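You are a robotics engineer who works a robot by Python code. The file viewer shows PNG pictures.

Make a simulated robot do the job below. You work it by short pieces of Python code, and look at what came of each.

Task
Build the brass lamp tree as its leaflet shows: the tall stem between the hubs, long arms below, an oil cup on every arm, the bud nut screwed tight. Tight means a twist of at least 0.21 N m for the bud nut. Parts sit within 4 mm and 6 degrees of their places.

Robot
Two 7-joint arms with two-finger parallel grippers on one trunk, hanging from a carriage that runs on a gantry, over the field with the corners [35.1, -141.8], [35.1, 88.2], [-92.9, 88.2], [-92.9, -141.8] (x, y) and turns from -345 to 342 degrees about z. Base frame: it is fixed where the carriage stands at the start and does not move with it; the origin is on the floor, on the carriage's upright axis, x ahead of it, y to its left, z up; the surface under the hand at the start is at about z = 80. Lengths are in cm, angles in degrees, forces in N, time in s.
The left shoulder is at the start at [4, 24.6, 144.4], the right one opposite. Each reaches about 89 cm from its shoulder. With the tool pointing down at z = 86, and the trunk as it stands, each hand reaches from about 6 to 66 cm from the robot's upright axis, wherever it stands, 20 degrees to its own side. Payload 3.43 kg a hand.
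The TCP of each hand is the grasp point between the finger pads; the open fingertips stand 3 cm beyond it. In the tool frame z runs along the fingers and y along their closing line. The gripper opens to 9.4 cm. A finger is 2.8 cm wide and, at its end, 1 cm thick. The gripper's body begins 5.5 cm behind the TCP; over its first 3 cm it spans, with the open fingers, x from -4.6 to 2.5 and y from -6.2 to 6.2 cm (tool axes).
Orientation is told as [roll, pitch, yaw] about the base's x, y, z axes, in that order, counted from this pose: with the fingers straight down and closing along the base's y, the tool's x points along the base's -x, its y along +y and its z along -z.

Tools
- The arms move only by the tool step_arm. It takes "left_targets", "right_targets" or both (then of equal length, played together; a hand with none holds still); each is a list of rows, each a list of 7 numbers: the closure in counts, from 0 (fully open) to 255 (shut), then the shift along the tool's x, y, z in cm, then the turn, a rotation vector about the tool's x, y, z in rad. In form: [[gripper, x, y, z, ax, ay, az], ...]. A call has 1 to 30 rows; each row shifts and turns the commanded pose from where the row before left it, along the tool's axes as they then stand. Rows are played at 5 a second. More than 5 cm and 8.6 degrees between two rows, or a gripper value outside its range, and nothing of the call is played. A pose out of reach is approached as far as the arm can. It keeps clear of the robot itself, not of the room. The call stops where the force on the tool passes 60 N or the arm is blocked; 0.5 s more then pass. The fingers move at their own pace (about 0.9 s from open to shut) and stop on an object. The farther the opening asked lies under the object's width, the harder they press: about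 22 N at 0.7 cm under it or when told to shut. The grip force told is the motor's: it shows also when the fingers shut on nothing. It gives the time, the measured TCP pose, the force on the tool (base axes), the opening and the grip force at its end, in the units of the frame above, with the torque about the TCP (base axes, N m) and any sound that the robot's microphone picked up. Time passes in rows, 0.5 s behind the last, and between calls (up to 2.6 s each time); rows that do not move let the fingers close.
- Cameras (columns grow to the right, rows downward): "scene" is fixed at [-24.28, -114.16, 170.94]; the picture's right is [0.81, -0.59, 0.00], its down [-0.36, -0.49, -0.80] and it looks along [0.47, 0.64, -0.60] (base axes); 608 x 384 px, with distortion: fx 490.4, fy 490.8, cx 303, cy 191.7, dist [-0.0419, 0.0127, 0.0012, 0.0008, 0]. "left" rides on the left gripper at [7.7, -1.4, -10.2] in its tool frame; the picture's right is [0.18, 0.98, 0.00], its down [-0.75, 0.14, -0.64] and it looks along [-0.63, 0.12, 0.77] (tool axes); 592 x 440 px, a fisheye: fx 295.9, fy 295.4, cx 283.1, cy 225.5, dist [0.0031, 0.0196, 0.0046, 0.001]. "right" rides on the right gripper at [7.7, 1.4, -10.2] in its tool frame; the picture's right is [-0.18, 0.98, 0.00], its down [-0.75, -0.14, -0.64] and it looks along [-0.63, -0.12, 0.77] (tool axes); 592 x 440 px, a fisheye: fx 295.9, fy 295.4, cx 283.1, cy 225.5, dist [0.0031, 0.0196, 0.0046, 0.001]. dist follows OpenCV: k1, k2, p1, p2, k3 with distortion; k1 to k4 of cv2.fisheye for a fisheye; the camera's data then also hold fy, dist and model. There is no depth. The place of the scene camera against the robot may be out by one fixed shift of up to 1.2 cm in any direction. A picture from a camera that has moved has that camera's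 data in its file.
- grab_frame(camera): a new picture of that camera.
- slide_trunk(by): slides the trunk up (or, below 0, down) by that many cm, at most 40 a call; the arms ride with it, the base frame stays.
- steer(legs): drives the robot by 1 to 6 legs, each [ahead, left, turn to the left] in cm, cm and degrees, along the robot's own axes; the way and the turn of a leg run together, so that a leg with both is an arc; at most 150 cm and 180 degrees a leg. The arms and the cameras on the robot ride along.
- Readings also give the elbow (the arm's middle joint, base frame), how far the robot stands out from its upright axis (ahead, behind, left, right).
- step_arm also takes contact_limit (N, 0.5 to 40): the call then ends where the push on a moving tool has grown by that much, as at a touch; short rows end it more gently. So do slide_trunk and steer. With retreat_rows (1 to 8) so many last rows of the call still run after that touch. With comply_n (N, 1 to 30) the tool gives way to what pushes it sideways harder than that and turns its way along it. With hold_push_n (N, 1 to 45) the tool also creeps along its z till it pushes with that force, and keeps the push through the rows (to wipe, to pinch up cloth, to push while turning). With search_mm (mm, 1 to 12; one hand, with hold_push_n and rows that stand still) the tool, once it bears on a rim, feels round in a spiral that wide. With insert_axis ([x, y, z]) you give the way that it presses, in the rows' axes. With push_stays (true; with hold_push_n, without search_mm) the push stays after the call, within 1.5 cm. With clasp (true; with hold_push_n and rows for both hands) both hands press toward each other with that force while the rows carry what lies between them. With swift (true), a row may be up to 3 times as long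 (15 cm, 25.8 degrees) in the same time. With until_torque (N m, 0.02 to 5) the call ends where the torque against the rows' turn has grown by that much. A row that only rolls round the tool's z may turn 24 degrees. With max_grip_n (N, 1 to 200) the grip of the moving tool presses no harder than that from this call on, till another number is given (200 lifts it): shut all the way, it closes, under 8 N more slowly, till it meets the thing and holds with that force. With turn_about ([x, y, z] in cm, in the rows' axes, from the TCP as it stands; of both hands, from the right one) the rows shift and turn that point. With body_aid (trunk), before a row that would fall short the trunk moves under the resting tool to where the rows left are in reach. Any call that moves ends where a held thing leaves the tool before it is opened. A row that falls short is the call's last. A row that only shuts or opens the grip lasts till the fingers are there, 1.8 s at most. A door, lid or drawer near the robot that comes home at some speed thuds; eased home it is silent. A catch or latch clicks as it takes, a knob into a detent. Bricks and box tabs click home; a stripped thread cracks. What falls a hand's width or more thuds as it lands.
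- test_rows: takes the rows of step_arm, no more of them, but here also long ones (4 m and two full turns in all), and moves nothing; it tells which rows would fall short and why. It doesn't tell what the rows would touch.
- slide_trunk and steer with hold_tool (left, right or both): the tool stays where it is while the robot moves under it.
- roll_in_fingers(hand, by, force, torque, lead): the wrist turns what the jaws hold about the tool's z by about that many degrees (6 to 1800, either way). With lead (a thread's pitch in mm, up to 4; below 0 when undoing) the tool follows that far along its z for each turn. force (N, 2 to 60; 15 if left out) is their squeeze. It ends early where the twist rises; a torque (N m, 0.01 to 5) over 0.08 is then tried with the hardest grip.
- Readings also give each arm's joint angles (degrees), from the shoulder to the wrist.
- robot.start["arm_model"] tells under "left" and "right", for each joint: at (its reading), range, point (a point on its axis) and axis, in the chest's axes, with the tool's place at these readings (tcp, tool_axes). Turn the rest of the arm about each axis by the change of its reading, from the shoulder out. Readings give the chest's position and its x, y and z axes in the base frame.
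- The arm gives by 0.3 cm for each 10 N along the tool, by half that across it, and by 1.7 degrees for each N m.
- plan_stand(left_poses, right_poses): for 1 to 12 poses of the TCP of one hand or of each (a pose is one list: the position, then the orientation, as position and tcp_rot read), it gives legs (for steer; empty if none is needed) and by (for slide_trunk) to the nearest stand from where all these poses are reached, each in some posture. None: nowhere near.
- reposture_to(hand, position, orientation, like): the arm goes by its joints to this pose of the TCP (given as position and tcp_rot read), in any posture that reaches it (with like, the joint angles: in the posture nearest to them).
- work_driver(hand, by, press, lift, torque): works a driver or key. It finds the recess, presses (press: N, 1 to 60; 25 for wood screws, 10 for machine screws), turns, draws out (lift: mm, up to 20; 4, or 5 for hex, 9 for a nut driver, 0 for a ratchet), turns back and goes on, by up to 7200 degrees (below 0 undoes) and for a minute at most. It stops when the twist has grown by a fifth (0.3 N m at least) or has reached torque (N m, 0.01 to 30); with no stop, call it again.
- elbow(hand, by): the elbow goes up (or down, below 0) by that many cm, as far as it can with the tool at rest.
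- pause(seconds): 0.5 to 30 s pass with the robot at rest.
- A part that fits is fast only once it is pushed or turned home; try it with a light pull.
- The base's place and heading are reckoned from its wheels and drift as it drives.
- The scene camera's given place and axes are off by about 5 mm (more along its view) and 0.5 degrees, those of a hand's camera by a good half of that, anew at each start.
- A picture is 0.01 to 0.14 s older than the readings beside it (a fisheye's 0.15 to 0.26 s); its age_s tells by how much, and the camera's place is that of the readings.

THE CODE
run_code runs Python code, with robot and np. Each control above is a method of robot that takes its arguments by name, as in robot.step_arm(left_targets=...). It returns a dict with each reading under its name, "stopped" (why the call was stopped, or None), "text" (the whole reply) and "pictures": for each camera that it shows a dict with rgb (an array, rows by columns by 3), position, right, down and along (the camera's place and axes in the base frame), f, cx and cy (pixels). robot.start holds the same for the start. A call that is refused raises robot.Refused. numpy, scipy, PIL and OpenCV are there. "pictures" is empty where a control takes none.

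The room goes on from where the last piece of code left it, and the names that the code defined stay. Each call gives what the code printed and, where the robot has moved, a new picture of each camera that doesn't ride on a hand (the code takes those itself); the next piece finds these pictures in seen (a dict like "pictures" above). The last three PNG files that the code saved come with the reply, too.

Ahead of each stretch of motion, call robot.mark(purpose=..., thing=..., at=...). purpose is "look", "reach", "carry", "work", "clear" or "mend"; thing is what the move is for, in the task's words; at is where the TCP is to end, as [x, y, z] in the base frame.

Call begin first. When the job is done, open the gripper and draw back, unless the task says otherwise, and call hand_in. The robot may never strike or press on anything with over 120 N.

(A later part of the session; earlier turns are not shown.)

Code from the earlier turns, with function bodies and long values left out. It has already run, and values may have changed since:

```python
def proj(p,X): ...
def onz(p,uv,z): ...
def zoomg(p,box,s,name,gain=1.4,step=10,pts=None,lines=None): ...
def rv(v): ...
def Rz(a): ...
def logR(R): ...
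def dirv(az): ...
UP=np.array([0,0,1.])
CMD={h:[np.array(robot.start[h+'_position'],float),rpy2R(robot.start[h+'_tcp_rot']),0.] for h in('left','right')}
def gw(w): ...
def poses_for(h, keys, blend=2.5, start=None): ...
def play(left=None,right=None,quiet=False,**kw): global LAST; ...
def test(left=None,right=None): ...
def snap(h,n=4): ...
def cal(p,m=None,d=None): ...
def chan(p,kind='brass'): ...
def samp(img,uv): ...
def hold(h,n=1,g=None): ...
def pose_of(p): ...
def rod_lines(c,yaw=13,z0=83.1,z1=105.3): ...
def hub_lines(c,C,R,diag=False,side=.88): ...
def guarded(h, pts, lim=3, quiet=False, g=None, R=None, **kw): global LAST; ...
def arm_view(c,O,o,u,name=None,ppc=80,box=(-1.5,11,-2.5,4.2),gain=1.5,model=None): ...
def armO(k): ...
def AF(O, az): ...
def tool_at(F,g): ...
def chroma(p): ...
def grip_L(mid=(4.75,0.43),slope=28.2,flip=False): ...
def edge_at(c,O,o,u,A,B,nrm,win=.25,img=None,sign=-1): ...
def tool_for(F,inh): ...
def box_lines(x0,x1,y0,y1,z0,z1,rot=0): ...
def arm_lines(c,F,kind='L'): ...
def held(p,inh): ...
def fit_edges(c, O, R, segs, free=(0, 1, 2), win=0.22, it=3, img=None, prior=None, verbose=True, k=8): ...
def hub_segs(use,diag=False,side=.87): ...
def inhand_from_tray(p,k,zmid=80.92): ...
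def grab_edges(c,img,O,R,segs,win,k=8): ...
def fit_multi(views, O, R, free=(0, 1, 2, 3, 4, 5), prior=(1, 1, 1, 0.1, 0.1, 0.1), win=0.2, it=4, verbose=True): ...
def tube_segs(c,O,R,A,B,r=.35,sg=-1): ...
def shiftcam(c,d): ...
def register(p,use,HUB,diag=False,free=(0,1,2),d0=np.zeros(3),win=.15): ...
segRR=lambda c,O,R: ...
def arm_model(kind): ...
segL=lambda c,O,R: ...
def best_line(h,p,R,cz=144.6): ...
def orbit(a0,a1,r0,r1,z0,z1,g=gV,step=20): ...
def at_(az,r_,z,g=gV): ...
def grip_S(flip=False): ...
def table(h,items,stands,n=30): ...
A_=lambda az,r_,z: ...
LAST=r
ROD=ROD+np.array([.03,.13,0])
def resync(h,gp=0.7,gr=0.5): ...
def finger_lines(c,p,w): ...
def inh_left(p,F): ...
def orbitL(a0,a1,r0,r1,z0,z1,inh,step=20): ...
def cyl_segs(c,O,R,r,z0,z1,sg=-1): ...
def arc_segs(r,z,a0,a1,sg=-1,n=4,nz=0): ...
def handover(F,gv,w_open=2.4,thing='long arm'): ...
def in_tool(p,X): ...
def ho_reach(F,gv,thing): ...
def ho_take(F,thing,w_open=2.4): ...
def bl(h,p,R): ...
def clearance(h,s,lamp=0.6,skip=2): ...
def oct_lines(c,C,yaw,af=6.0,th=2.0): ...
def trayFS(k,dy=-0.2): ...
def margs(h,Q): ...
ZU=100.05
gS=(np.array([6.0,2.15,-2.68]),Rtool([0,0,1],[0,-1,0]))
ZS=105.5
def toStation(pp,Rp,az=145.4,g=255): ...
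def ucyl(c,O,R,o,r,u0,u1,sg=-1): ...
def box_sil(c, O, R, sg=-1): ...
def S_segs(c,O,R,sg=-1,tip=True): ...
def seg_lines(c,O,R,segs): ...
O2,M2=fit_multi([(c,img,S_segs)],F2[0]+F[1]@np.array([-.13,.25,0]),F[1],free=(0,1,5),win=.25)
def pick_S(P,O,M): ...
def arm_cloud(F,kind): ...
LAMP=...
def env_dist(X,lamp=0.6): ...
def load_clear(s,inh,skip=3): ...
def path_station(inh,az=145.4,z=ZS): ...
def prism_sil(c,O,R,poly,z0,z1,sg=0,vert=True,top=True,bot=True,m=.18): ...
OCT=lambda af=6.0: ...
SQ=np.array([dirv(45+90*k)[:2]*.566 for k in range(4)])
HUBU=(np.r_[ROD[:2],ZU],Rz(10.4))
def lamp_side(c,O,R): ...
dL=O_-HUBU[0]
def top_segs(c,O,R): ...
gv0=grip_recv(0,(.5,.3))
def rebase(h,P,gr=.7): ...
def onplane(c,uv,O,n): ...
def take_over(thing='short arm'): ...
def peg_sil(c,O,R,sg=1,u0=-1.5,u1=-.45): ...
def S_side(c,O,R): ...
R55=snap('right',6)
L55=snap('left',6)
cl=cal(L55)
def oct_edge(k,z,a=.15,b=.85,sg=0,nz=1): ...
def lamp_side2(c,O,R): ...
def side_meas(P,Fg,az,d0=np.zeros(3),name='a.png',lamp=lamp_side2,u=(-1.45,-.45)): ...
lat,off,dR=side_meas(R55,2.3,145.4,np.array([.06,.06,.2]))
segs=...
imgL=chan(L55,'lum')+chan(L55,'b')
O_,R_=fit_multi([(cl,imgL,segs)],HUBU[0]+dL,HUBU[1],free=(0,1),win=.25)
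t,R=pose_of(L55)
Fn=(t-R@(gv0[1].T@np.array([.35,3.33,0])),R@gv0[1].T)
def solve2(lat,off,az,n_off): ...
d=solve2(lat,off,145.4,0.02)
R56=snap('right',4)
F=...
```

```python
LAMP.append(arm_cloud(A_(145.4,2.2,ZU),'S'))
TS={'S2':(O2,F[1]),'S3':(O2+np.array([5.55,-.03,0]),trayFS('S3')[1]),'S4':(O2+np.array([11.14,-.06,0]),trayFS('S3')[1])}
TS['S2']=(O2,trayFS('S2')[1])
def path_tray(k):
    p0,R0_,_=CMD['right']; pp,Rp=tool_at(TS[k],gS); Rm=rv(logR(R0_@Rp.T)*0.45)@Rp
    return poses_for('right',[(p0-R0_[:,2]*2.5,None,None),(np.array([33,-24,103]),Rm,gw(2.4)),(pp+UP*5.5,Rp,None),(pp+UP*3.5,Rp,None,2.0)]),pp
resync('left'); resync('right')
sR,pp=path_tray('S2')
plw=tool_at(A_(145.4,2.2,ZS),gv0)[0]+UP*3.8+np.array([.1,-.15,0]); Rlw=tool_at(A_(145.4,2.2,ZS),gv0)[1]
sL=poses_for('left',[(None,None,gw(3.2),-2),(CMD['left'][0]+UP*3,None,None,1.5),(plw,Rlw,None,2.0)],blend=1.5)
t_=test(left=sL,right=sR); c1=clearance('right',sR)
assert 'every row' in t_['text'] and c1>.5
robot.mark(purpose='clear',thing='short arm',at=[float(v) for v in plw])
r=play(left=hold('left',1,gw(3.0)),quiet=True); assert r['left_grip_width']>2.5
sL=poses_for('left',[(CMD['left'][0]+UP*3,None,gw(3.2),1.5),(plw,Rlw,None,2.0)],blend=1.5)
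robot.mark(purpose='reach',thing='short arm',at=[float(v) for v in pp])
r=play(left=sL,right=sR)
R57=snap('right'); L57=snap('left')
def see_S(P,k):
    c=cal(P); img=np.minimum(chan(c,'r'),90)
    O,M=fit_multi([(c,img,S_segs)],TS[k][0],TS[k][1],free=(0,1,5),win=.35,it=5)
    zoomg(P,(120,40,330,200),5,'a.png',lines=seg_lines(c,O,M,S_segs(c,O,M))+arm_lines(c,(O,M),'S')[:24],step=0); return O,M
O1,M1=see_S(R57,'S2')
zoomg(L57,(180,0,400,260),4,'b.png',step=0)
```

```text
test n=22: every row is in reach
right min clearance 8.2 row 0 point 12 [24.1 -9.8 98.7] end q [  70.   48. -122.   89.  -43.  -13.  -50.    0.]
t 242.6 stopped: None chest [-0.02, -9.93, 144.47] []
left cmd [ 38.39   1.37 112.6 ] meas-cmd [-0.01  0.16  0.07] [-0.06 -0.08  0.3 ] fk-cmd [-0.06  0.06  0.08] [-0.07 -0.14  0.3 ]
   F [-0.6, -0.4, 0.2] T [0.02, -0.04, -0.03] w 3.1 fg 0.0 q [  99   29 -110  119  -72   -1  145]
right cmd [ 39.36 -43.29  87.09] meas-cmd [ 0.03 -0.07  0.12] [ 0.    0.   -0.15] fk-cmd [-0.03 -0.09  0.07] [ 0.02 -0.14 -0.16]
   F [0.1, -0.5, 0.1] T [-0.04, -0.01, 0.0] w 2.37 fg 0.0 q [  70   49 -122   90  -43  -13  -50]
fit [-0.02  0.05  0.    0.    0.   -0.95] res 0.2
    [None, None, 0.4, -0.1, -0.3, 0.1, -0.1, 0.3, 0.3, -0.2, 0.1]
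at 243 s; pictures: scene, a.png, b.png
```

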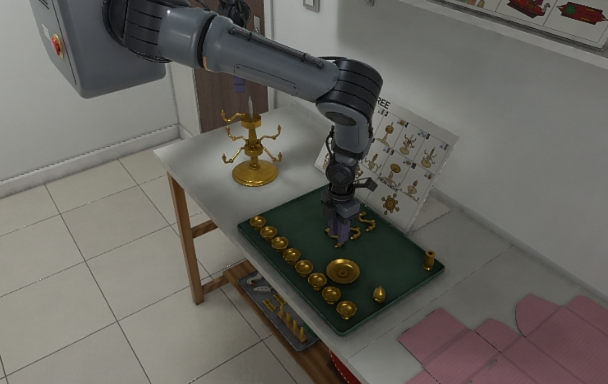

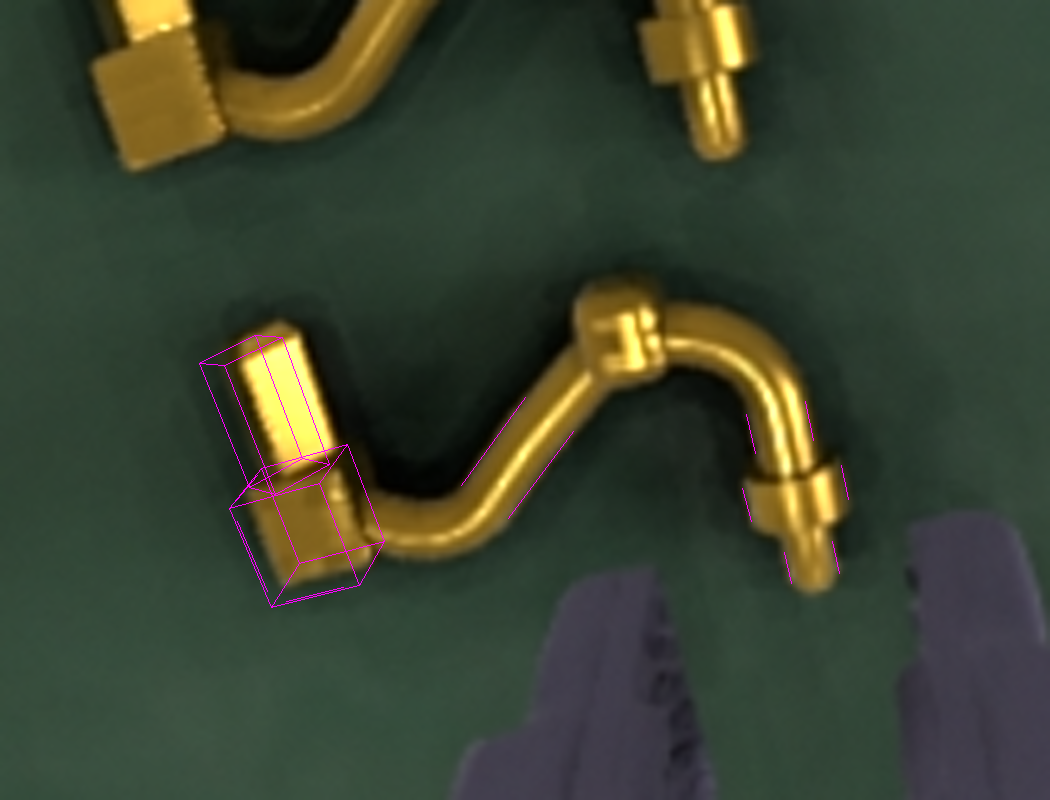

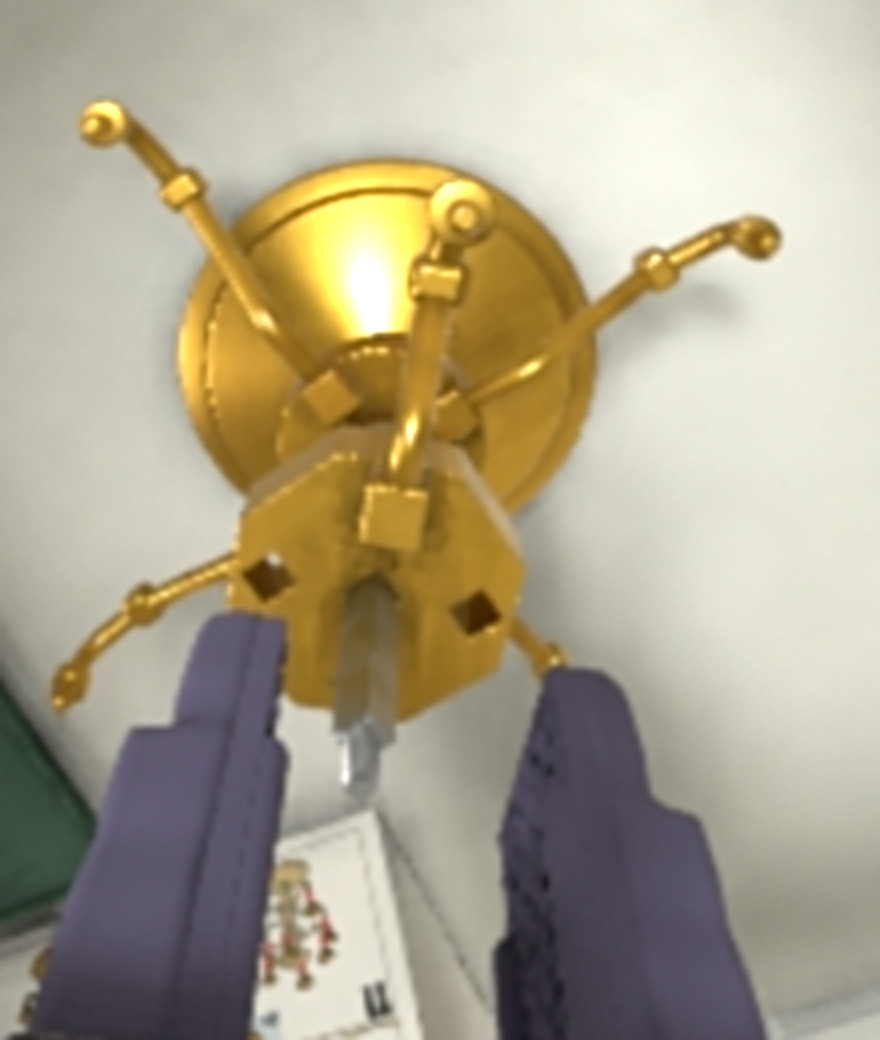

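```python
def see_S(P,k,free=(0,1,5)):
    c=cal(P); img=np.minimum(chan(c,'r'),90); best=None; M0=TS[k][1]
    def score(O):
        s=0
        for A,B,N,sg in S_segs(c,O,M0):
            X=A+(B-A)*np.linspace(0,1,6)[:,None]; s+=(samp(img,proj(c,O+(X-N*.1)@M0.T))-samp(img,proj(c,O+(X+N*.1)@M0.T))).mean()
        return s
    O=max((TS[k][0]+M0@np.array([a,b,0]) for a in np.arange(-.5,.51,.1) for b in np.arange(-.6,.61,.1)),key=score)
    O,M=fit_multi([(c,img,S_segs)],O,M0,free=free,prior=(1,1,1,.1,.1,.5),win=.2,it=4); print(O-TS[k][0])
    zoomg(P,(120,40,330,200),5,'a.png',lines=seg_lines(c,O,M,S_segs(c,O,M))+arm_lines(c,(O,M),'S')[:24],step=0); return O,M
O1,M1=see_S(R57,'S2',free=(0,1,2,5))
O1,M1=see_S(R57,'S2')
R57b=snap('right',2); print(np.abs(np.asarray(R57b['rgb'],float)-np.asarray(R57['rgb'],float)).mean())
```

```text
fit [-0.04  0.06  0.52  0.    0.    0.02] res 0.23
    [0.3, -0.2, 0.5, -0.5, -0.2, -0.4, -0.0, 0.0, -0.0, -0.2, -0.3]
[-0.06  0.04 -0.52]
fit [-0.02  0.04  0.    0.    0.   -0.91] res 0.2
    [None, None, 0.5, -0.0, -0.3, 0.1, -0.1, 0.3, 0.3, -0.2, 0.1]
[-0.04  0.02  0.  ]
6.415677147317773
at 243 s; pictures: a.png
```

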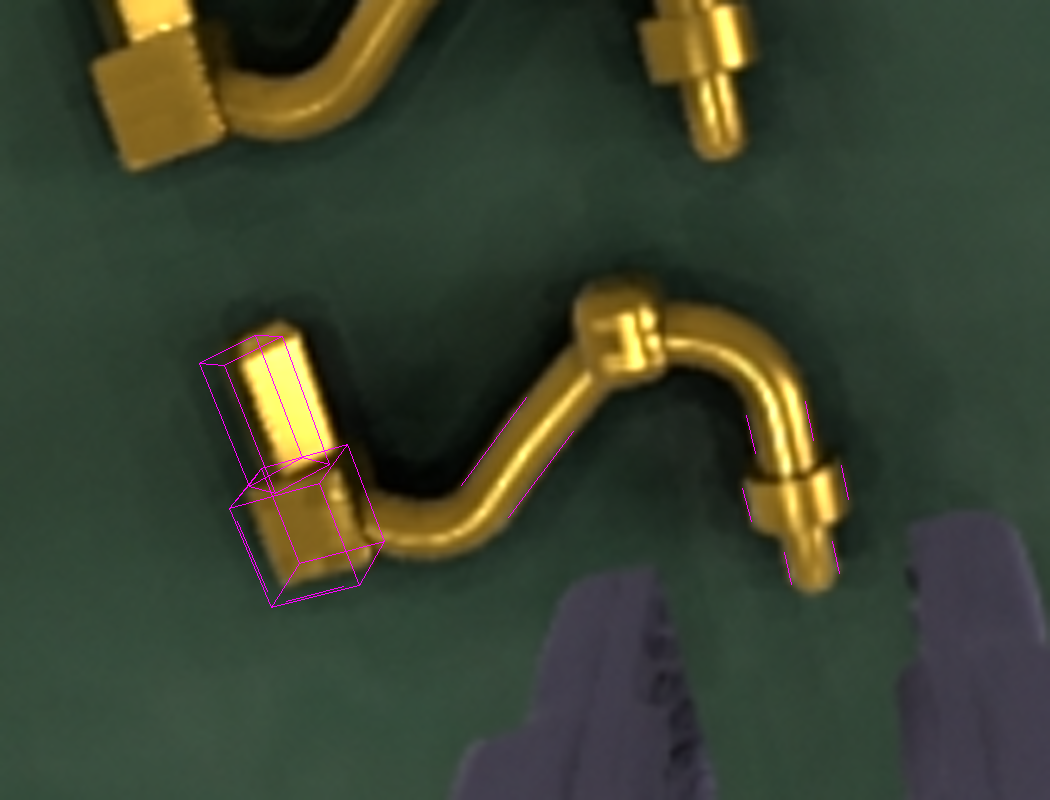

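```python
print(R57.get('age_s'),R57b.get('age_s'))
O1,M1=see_S(R57b,'S2',free=(0,1,2,5))
O1,M1=see_S(R57b,'S2')
print(pose_of(R57)[0],pose_of(R57b)[0])
```

```text
0.258 0.258
fit [-0.05  0.16  0.53  0.    0.   -0.12] res 0.22
    [0.3, -0.2, 0.8, -0.6, -0.2, -0.2, 0.1, 0.1, -0.0, -0.2, -0.2]
[-0.06  0.05 -0.53]
fit [-0.03  0.15  0.    0.    0.   -0.97] res 0.19
    [None, None, 0.6, -0.1, -0.4, 0.2, -0.0, 0.3, 0.2, -0.1, 0.2]
[-0.05  0.02  0.  ]
[ 39.36 -43.36  87.09] [ 39.36 -43.36  87.09]
at 243 s; pictures: a.png
```

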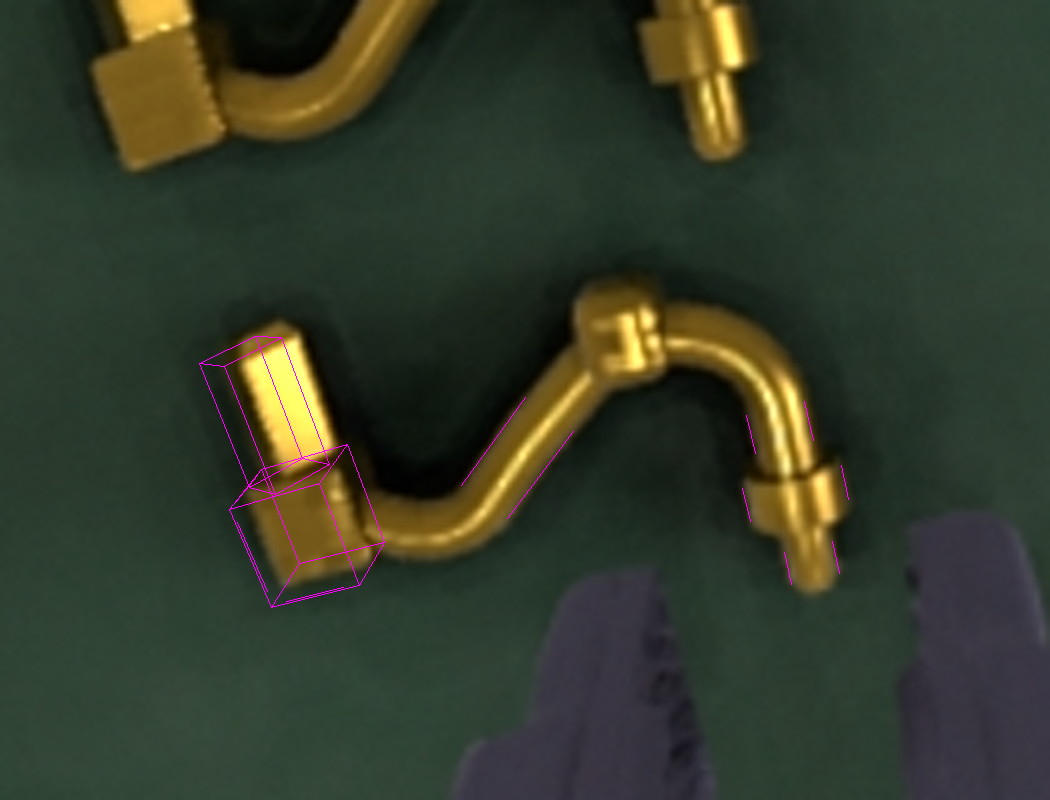

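```python
def settle(t=0.5):
    global LAST
    LAST=robot.pause(seconds=t); return LAST
settle()
R57=snap('right')
O1,M1=see_S(R57,'S2',free=(0,1,2,5))
O1,M1=see_S(R57,'S2')
print(pose_of(R57)[0])
```

```text
fit [-0.06  0.06  0.19  0.    0.   -0.07] res 0.2
    [0.2, -0.1, 0.1, -0.8, -0.0, -0.4, 0.1, 0.1, -0.1, -0.0, -0.3]
[-0.06  0.06 -0.19]
fit [-0.02 -0.03  0.    0.    0.    0.64] res 0.37
    [0.2, 0.8, 0.9, -0.6, -0.1, -0.6, 0.4, 0.1, 0.2, 0.1, -0.2]
[0.03 0.02 0.  ]
[ 39.35 -43.35  87.1 ]
at 243 s; pictures: scene, a.png
```

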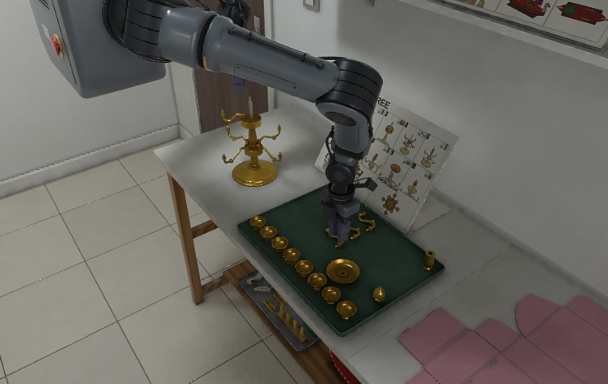

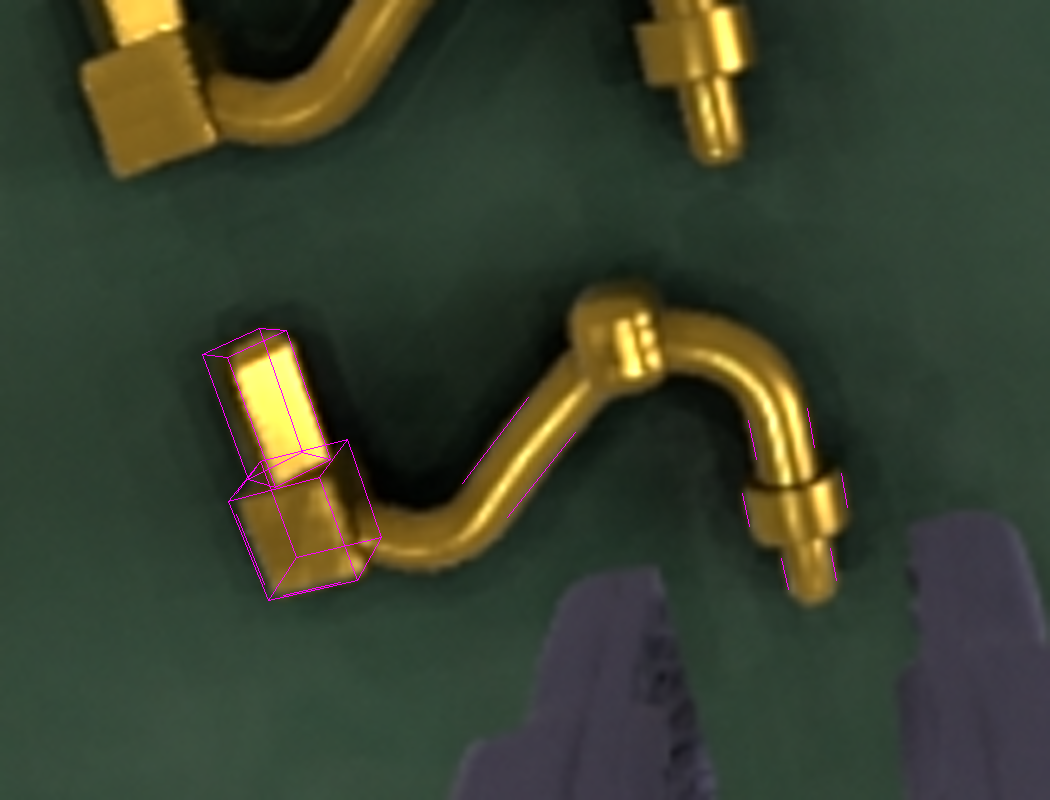

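```python
def go(left=None,right=None,**kw):
    n=max(len(left or []),len(right or []))+1
    f=lambda s:None if not s else list(s)+[s[-1]]*(n-len(s))
    return play(left=f(left),right=f(right),**kw)
R58,inhS=pick_S(R57,O1,M1)
assert 1.0<LAST['right_grip_width']<1.25 and np.abs(inhS[0]-[2.16,-5.98,2.68]).max()<.35
s,pe=path_station(inhS)
t_=test(right=s); c1=clearance('right',s); c2=load_clear(s,inhS)
assert 'every row' in t_['text'] and min(c1,c2)>.4
robot.mark(purpose='carry',thing='short arm',at=[float(v) for v in pe])
r=go(right=s)
R59=snap('right'); L59=snap('left')
Fh=held(R59,inhS); print(Fh[0],A_(145.4,2.2,ZS)[0])
zoomg(R59,(0,0,400,300),3,'b.png',lines=arm_lines(cal(R59),Fh,'S')+rod_lines(cal(R59),10.4,100,105.3),step=0)
zoomg(L59,(240,130,310,200),12,'c.png',lines=arm_lines(cal(L59),Fh,'S')[:12],step=10)
```

```text
t 245.0 stopped: None chest [-0.02, -9.93, 144.47] []
right cmd [ 39.32 -43.26  83.59] meas-cmd [-0.07 -0.1  -0.18] [ 0.    0.   -0.15] fk-cmd [-0.16  0.02 -0.05] [ 0.11 -0.14 -0.23]
   F [-1.0, 0.0, 0.3] T [0.01, 0.02, -0.01] w 2.37 fg 0.0 q [  66   45 -122   83  -39  -12  -52]
t 245.7 stopped: None chest [-0.02, -9.93, 144.47] []
right cmd [ 39.32 -43.26  83.59] meas-cmd [-0.07 -0.11 -0.19] [ 0.    0.   -0.15] fk-cmd [-0.12 -0.05 -0.06] [ 0.04 -0.17 -0.29]
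   F [-0.4, -0.7, 0.1] T [0.04, 0.0, -0.01] w 1.11 fg 21.9 q [  66   45 -122   83  -39  -12  -52]
fit [-0.01  0.07  0.    0.    0.   -0.96] res 0.42
    [None, 2.1, -0.0, -0.5, -0.4, 0.7, 0.4]
in hand [ 2.16 -6.07  2.61] [-0.03 -0.14 -0.52]
test n=26: every row is in reach
right min clearance 4.2 row 25 point 12 [26.9 -5.1 98.7] end q [ 22.  27. -93. 107.  35.  -4.  23.   0.]
load clearance [ 6.4  8.2 10.  11.9 13.7 13.1 12.5 12.1 11.8 11.4 11.1 11.  10.8  9.6  8.4  7.4  6.7  5.9  4.5  2.8  1.5  1.1  1. ]
t 251.3 stopped: None chest [-0.02, -9.95, 144.57] []
right cmd [ 32.22   2.54 107.66] meas-cmd [-0.09 -0.05  0.02] [-0.26  0.15 -0.1 ] fk-cmd [-0.09  0.04  0.15] [-0.31  0.23 -0.05]
   F [-0.2, 0.5, -1.2] T [-0.01, -0.01, -0.01] w 1.1 fg 21.9 q [ 22  27 -93 107  35  -4  22]
[ 38.66   1.24 105.52] [ 38.7    1.24 105.5 ]
at 251 s; pictures: scene, a.png, b.png, c.png
```

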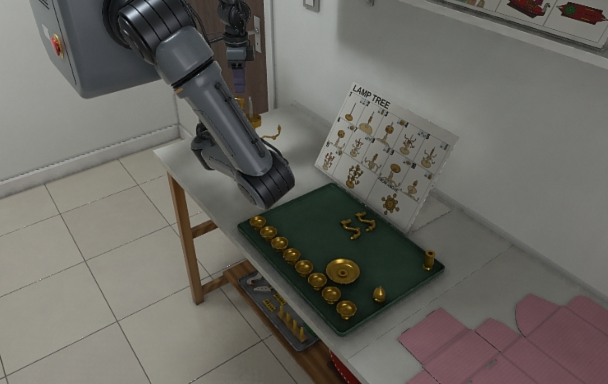

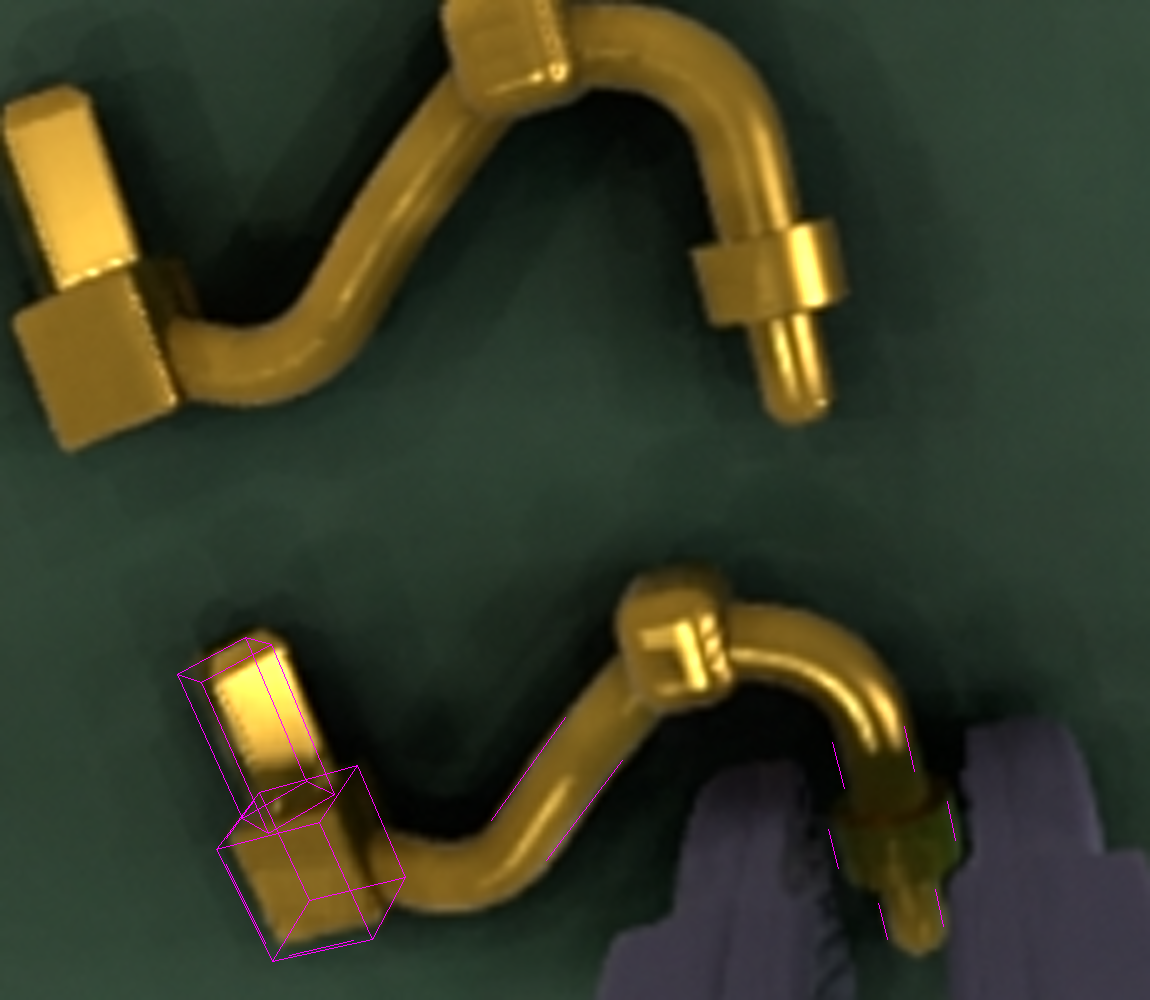

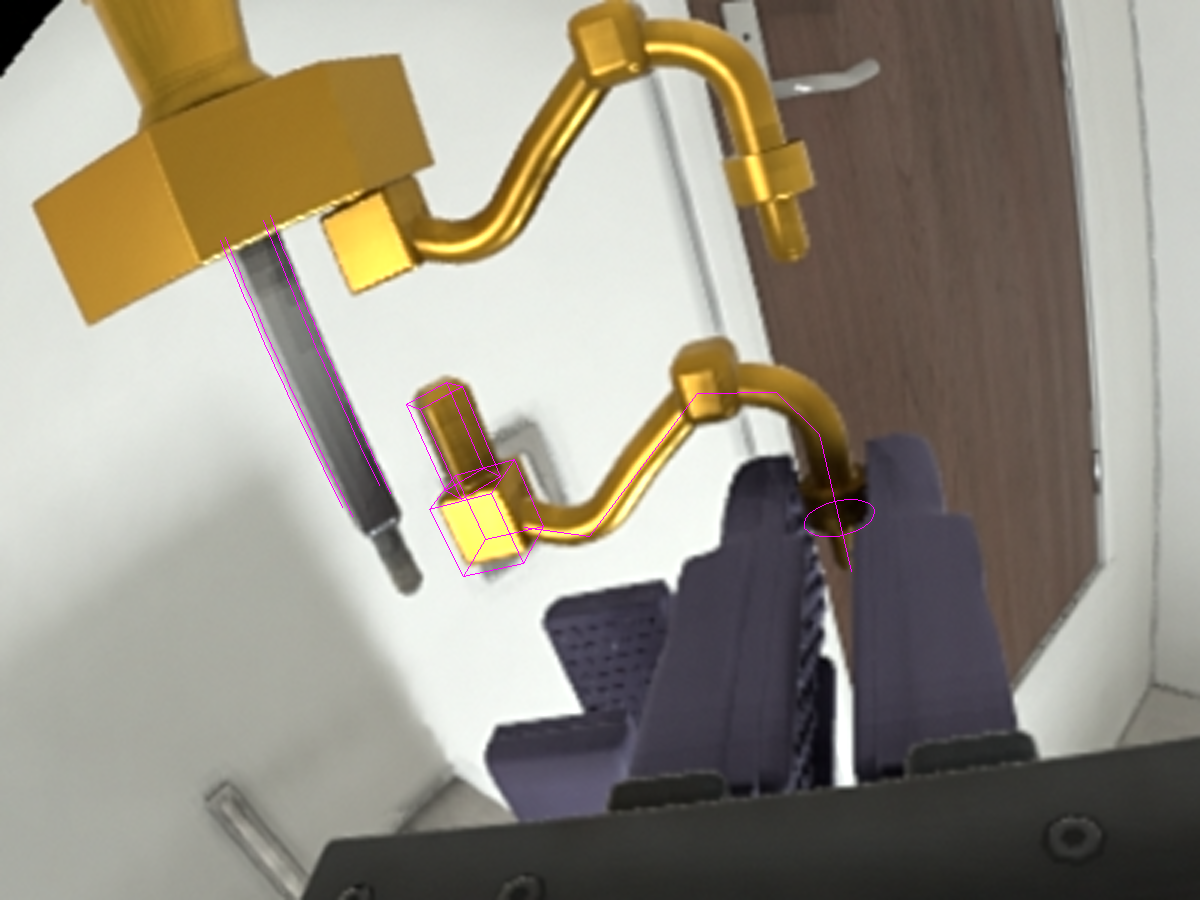

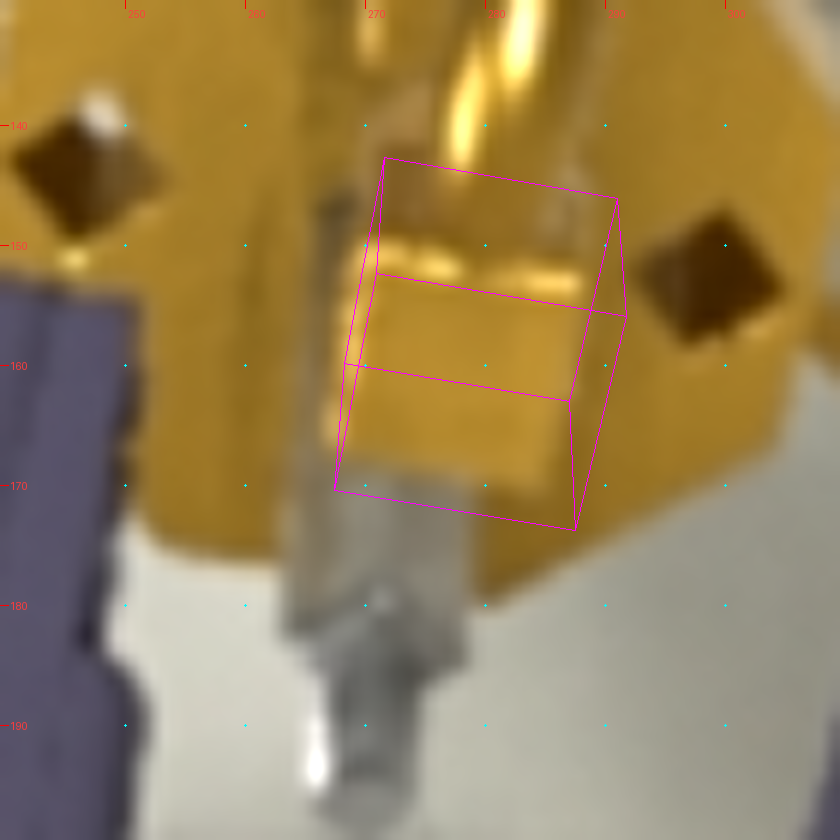

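```python
def reach_block(Lp,uv,z,az=145.4):
    cl=cal(Lp); top=onz(cl,uv,z+1.4); Fl=AF(top-UP*1.4,az); print('block',Fl[0]); rebase('left',Lp)
    pv,Rv=tool_at(Fl,gv0)
    robot.mark(purpose='reach',thing='short arm',at=[float(v) for v in pv])
    r=go(left=poses_for('left',[(pv+UP*1.8,Rv,None,1.5),(pv,None,None,1)],blend=1.5))
    Rr=snap('right'); Ll=snap('left'); cl=cal(Ll)
    zoomg(Rr,(110,110,230,230),7,'a.png',step=0)
    t,R=pose_of(Ll); Fn=(t-R@(gv0[1].T@gv0[0]),R@gv0[1].T)
    zoomg(Ll,(220,130,340,230),8,'b.png',lines=arm_lines(cl,Fn,'S')[:12]+finger_lines(cl,Ll,Ll['w']),step=0)
    return Rr,Ll
R60,L60=reach_block(L59,(277.3,160.2),105.2)
```

```text
block [ 38.58   1.15 105.2 ]
t 252.6 stopped: None chest [-0.02, -9.95, 144.57] []
left cmd [ 38.16   1.43 108.5 ] meas-cmd [-0.11  0.08 -0.19] [ 0.   0.  -0.2] fk-cmd [-0.09  0.03 -0.04] [ 0.02 -0.05 -0.24]
   F [-0.1, 0.4, 1.4] T [0.02, 0.0, -0.02] w 3.1 fg 0.0 q [  94   28 -113  116  -69   -6  142]
at 253 s; pictures: scene, a.png, b.png
```

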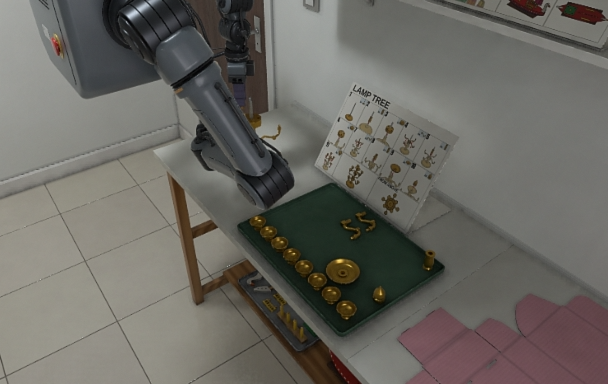

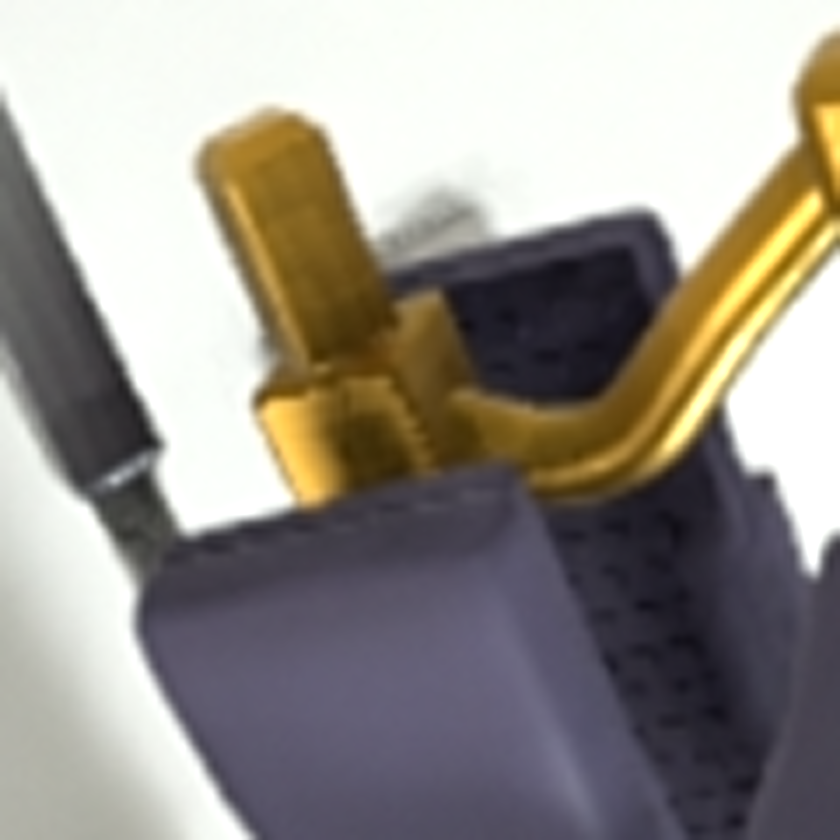

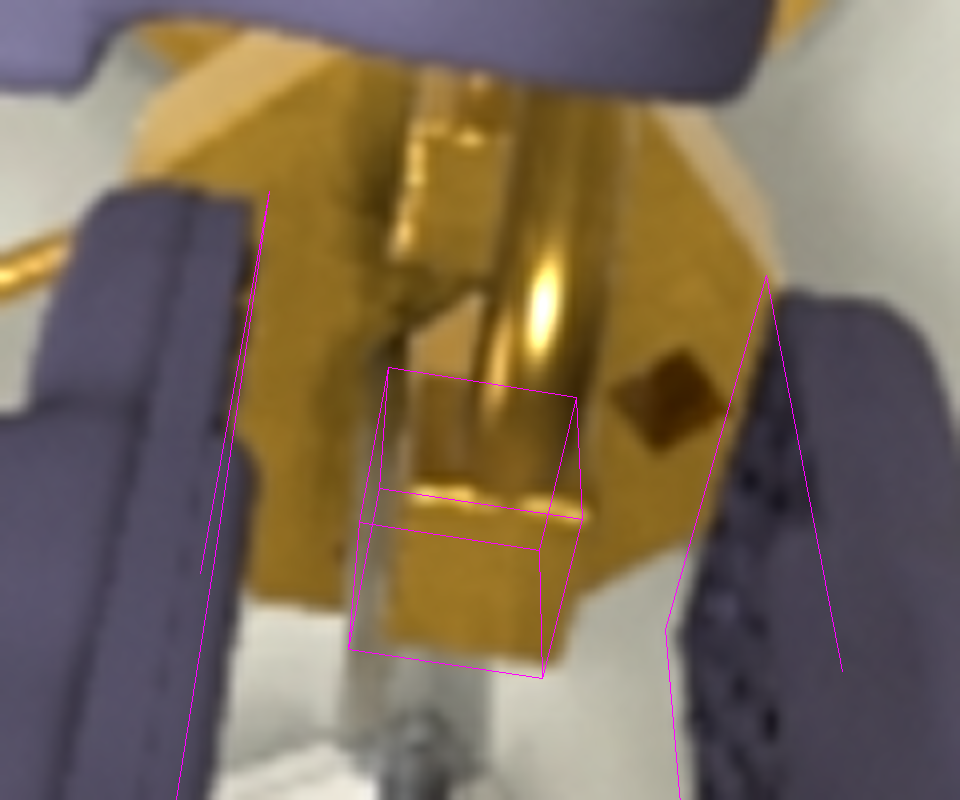

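```python
def take_over(thing='short arm'):
    r=play(left=hold('left',1,255)); print(r['right_ft_force'],r['right_ft_torque'])
    assert 1.0<r['left_grip_width']<1.35
    robot.mark(purpose='clear',thing=thing,at=[float(v) for v in CMD['right'][0]])
    r=go(right=hold('right',1,gw(2.8)),quiet=True); print(r['left_ft_force'],r['left_grip_width'])
    return snap('right',6),snap('left',6)
R61,L61=take_over()
def lamp_side3(c,O,R): return [s for s in prism_sil(c,O,R,OCT(),-2,0,sg=1,bot=False,m=.3) if abs(s[0][2]-s[1][2])>.1 or (R@(s[0]+s[1])/2)@dirv(145.4)<.5]+prism_sil(c,O,R,SQ,.5,2.0,sg=1,top=False,bot=False)
lat,off,dR=side_meas(R61,5.15,145.4,np.array([.06,.06,.2]),lamp=lamp_side3,name='x.png')
F=AF(HUBU[0]+dR+dirv(145.4)*2.2,145.4)
arm_view(cal(R61),F[0],F[1][:,0],UP,'a.png',ppc=100,box=(-3,7.5,-1,9),gain=1.3,model=[l[:,:2]+[0,k] for k in(0,5.15) for l in arm_model('S')])
zoomg(L61,(200,40,380,240),5,'b.png',step=0)
```

```text
t 253.4 stopped: None chest [-0.02, -9.95, 144.57] []
left cmd [ 38.16   1.43 108.5 ] meas-cmd [-0.1   0.09 -0.18] [ 0.   0.  -0.2] fk-cmd [-0.09  0.04 -0.03] [ 0.03 -0.06 -0.24]
   F [-0.2, -0.6, -0.1] T [-0.01, 0.0, 0.0] w 1.17 fg 21.7 q [  94   28 -113  116  -69   -6  142]
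[-0.2, -0.5, -1.0] [0.0, 0.02, -0.01]
[1.0, -0.4, -0.3] 1.12
fit [0.1  0.01 0.03 0.   0.   0.  ] res 0.26
    [-0.3, -0.0, 0.2, 0.5, -0.6]
lamp [0.15 0.08 0.23] view az 25 peg offset to the left of the view 0.101 edges [-0.  0.]
at 254 s; pictures: scene, x.png, a.png, b.png
```

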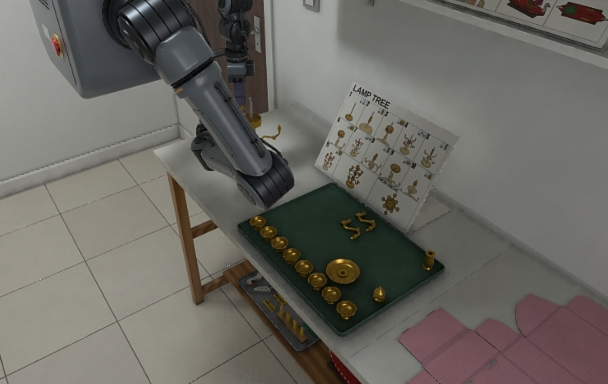

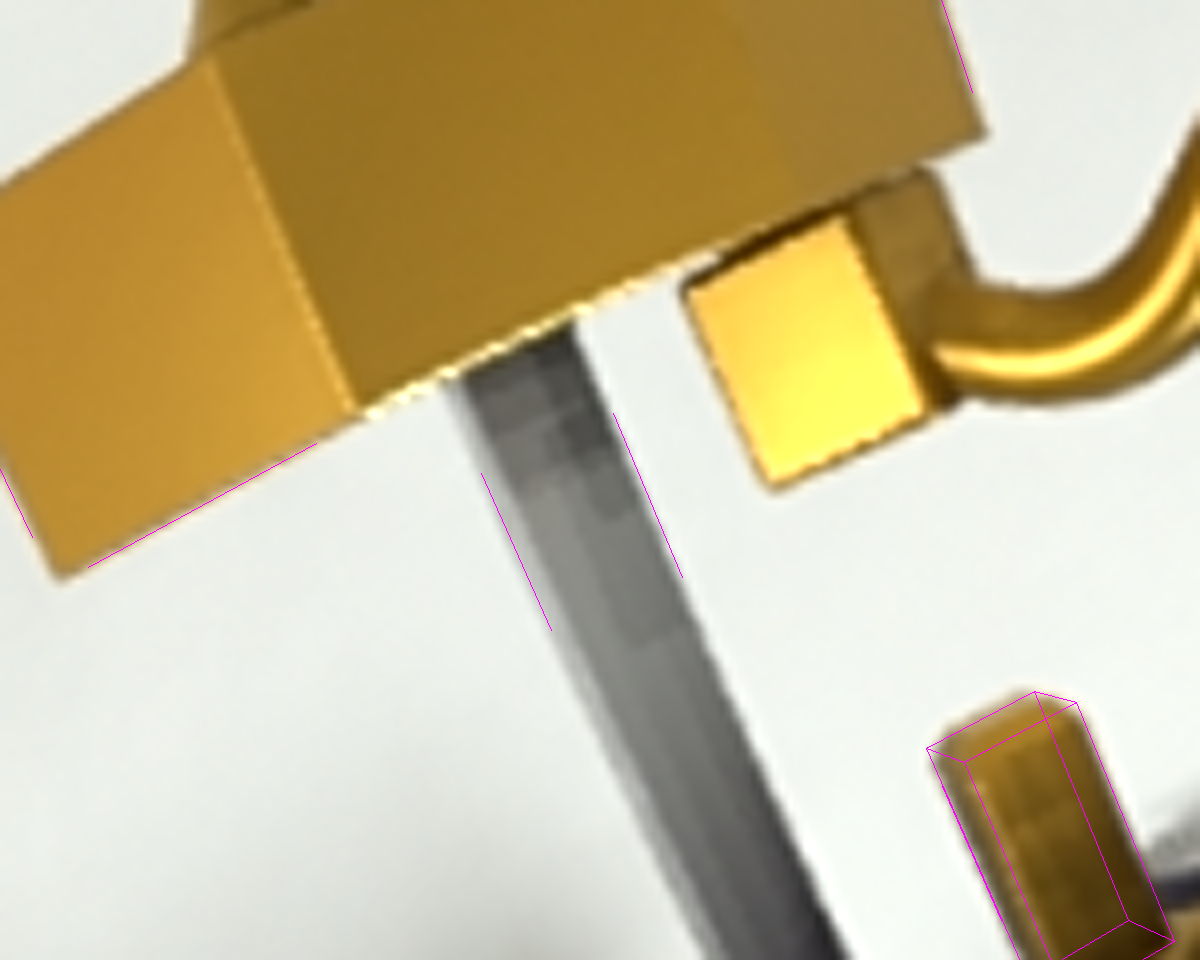

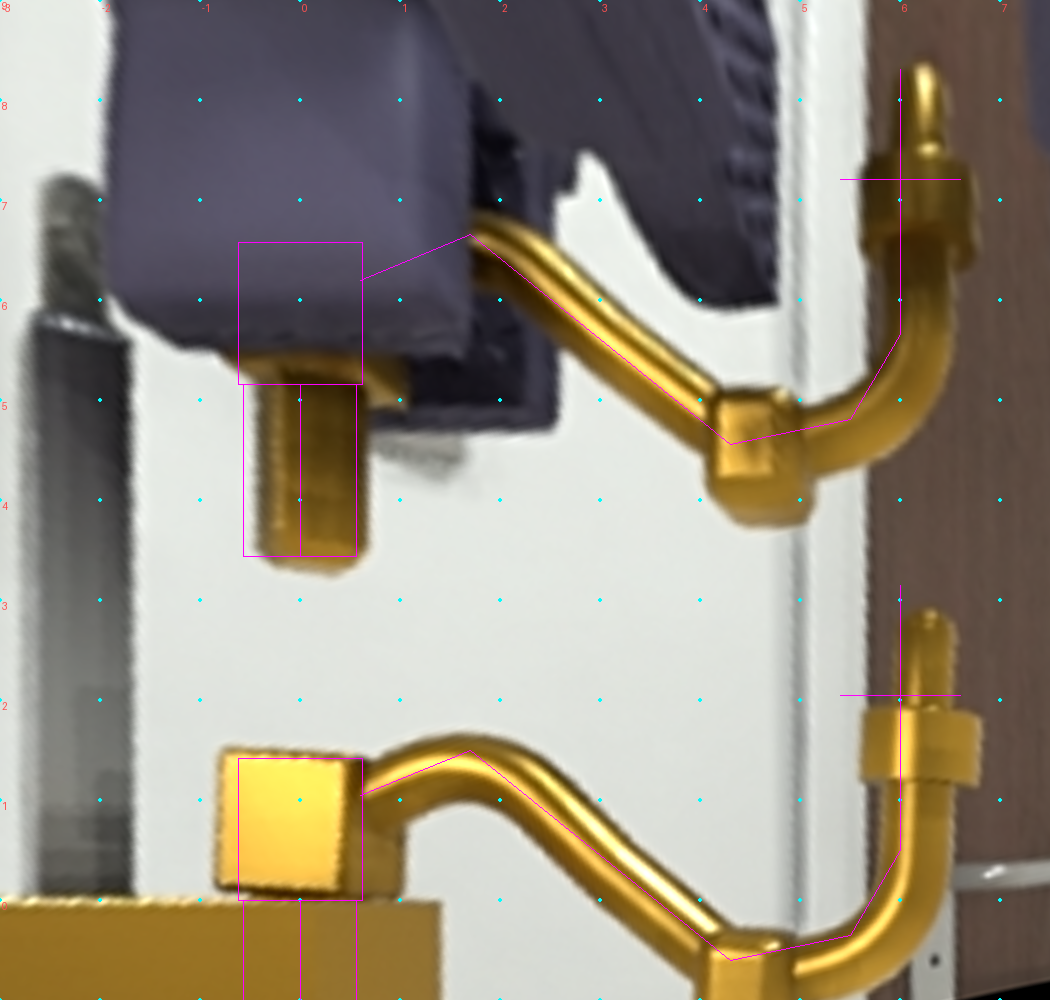

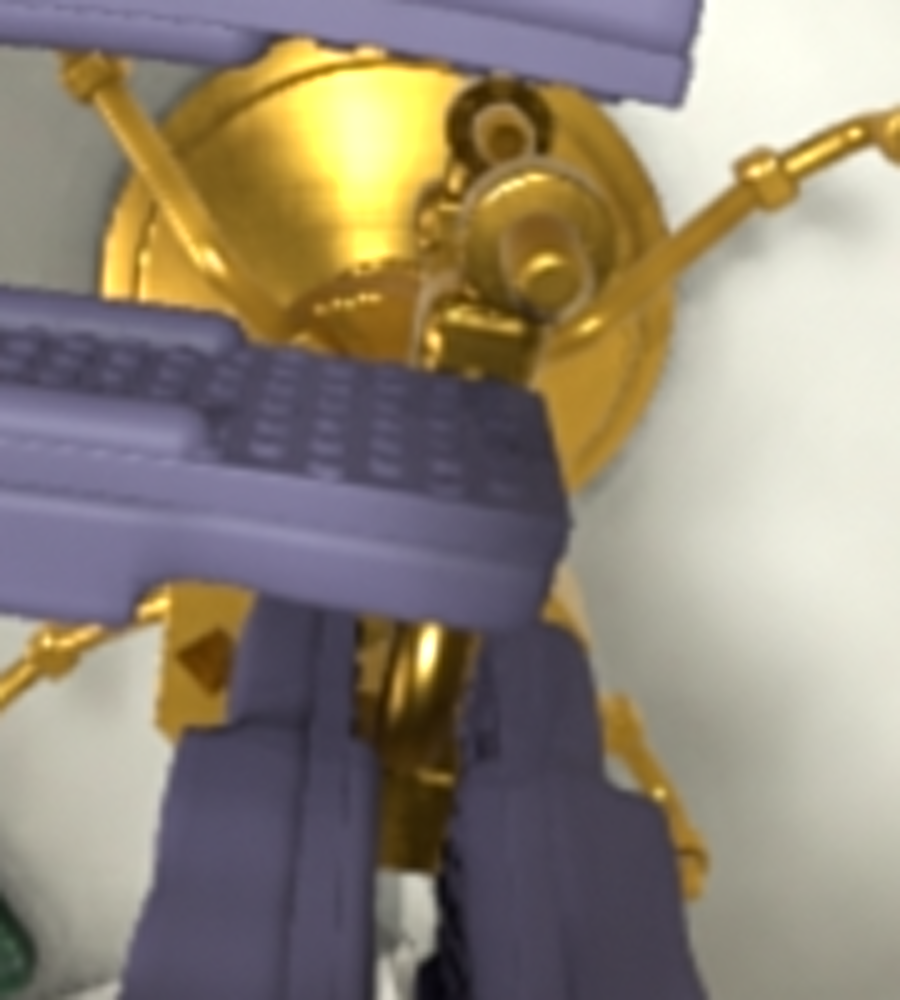

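```python
def left_meas(P,h,az,o_in,u_tip,segs=None,name=None,d0=None,hubfree=(0,1)):
    cl=cal(P); t,R=pose_of(P); Fn=(t-R@(gv0[1].T@np.array([o_in,3+u_tip,0])),R@gv0[1].T)
    Rh=Rz(az-135); O=Fn[0]-dirv(az)*2.2-UP*h+(0 if d0 is None else d0)
    segs=segs or [oct_edge(3,0,.55,.9),oct_edge(4,0,.1,.9),oct_edge(5,0,.1,.9),oct_edge(4,-2,.2,.9),oct_edge(2,-2,.3,.7),oct_edge(3,-2,.55,.9)]
    img=chan(P,'lum')+chan(P,'b')
    O_,R_=fit_multi([(cl,img,segs)],O,Rh,free=hubfree,win=.3,it=5)
    e=AF(ROD,az)[1].T@(Fn[0]-(O_+dirv(az)*2.2)); print('hub-HUBU',O_-HUBU[0],'peg from socket (o,u,n)',e,'rot (o,u,n)',np.degrees(logR(Fn[1]@AF(ROD,az)[1].T))@AF(ROD,az)[1])
    if name: zoomg(P,(215,60,345,240),6,name,lines=seg_lines(cl,O_,R_,segs)+hub_lines(cl,O_,R_,True)+[arm_lines(cl,Fn,'S')[-1]]+arm_lines(cl,Fn,'S')[:12],step=0)
    return e
e=left_meas(L55,2.68,145.4,.42,.2,name='a.png')
hs=hub_segs((3,),True)
sg61=[oct_edge(5,0,.1,.9),oct_edge(6,0,.05,.25),hs[0],hs[1],hs[2],hs[3]]
e=left_meas(L61,5.15,145.4,.64,.11,segs=sg61,name='b.png')
```

```text
fit [ 0.03 -0.03  0.    0.    0.    0.  ] res 0.26
    [0.6, -0.4, 0.2, -0.2, 0.0, -0.1]
hub-HUBU [-0.08 -0.16 -0.32] peg from socket (o,u,n) [0.04 2.68 0.  ] rot (o,u,n) [-0.03 -0.24  0.3 ]
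fit [0.01 0.03 0.   0.   0.   0.  ] res 0.16
    [0.4, 0.1, 0.7, 0.5, -0.1, -0.1]
hub-HUBU [-0.07 -0.14  0.08] peg from socket (o,u,n) [-0.02  5.15 -0.03] rot (o,u,n) [ 0.08 -0.21 -0.06]
at 254 s; pictures: a.png, b.png
```

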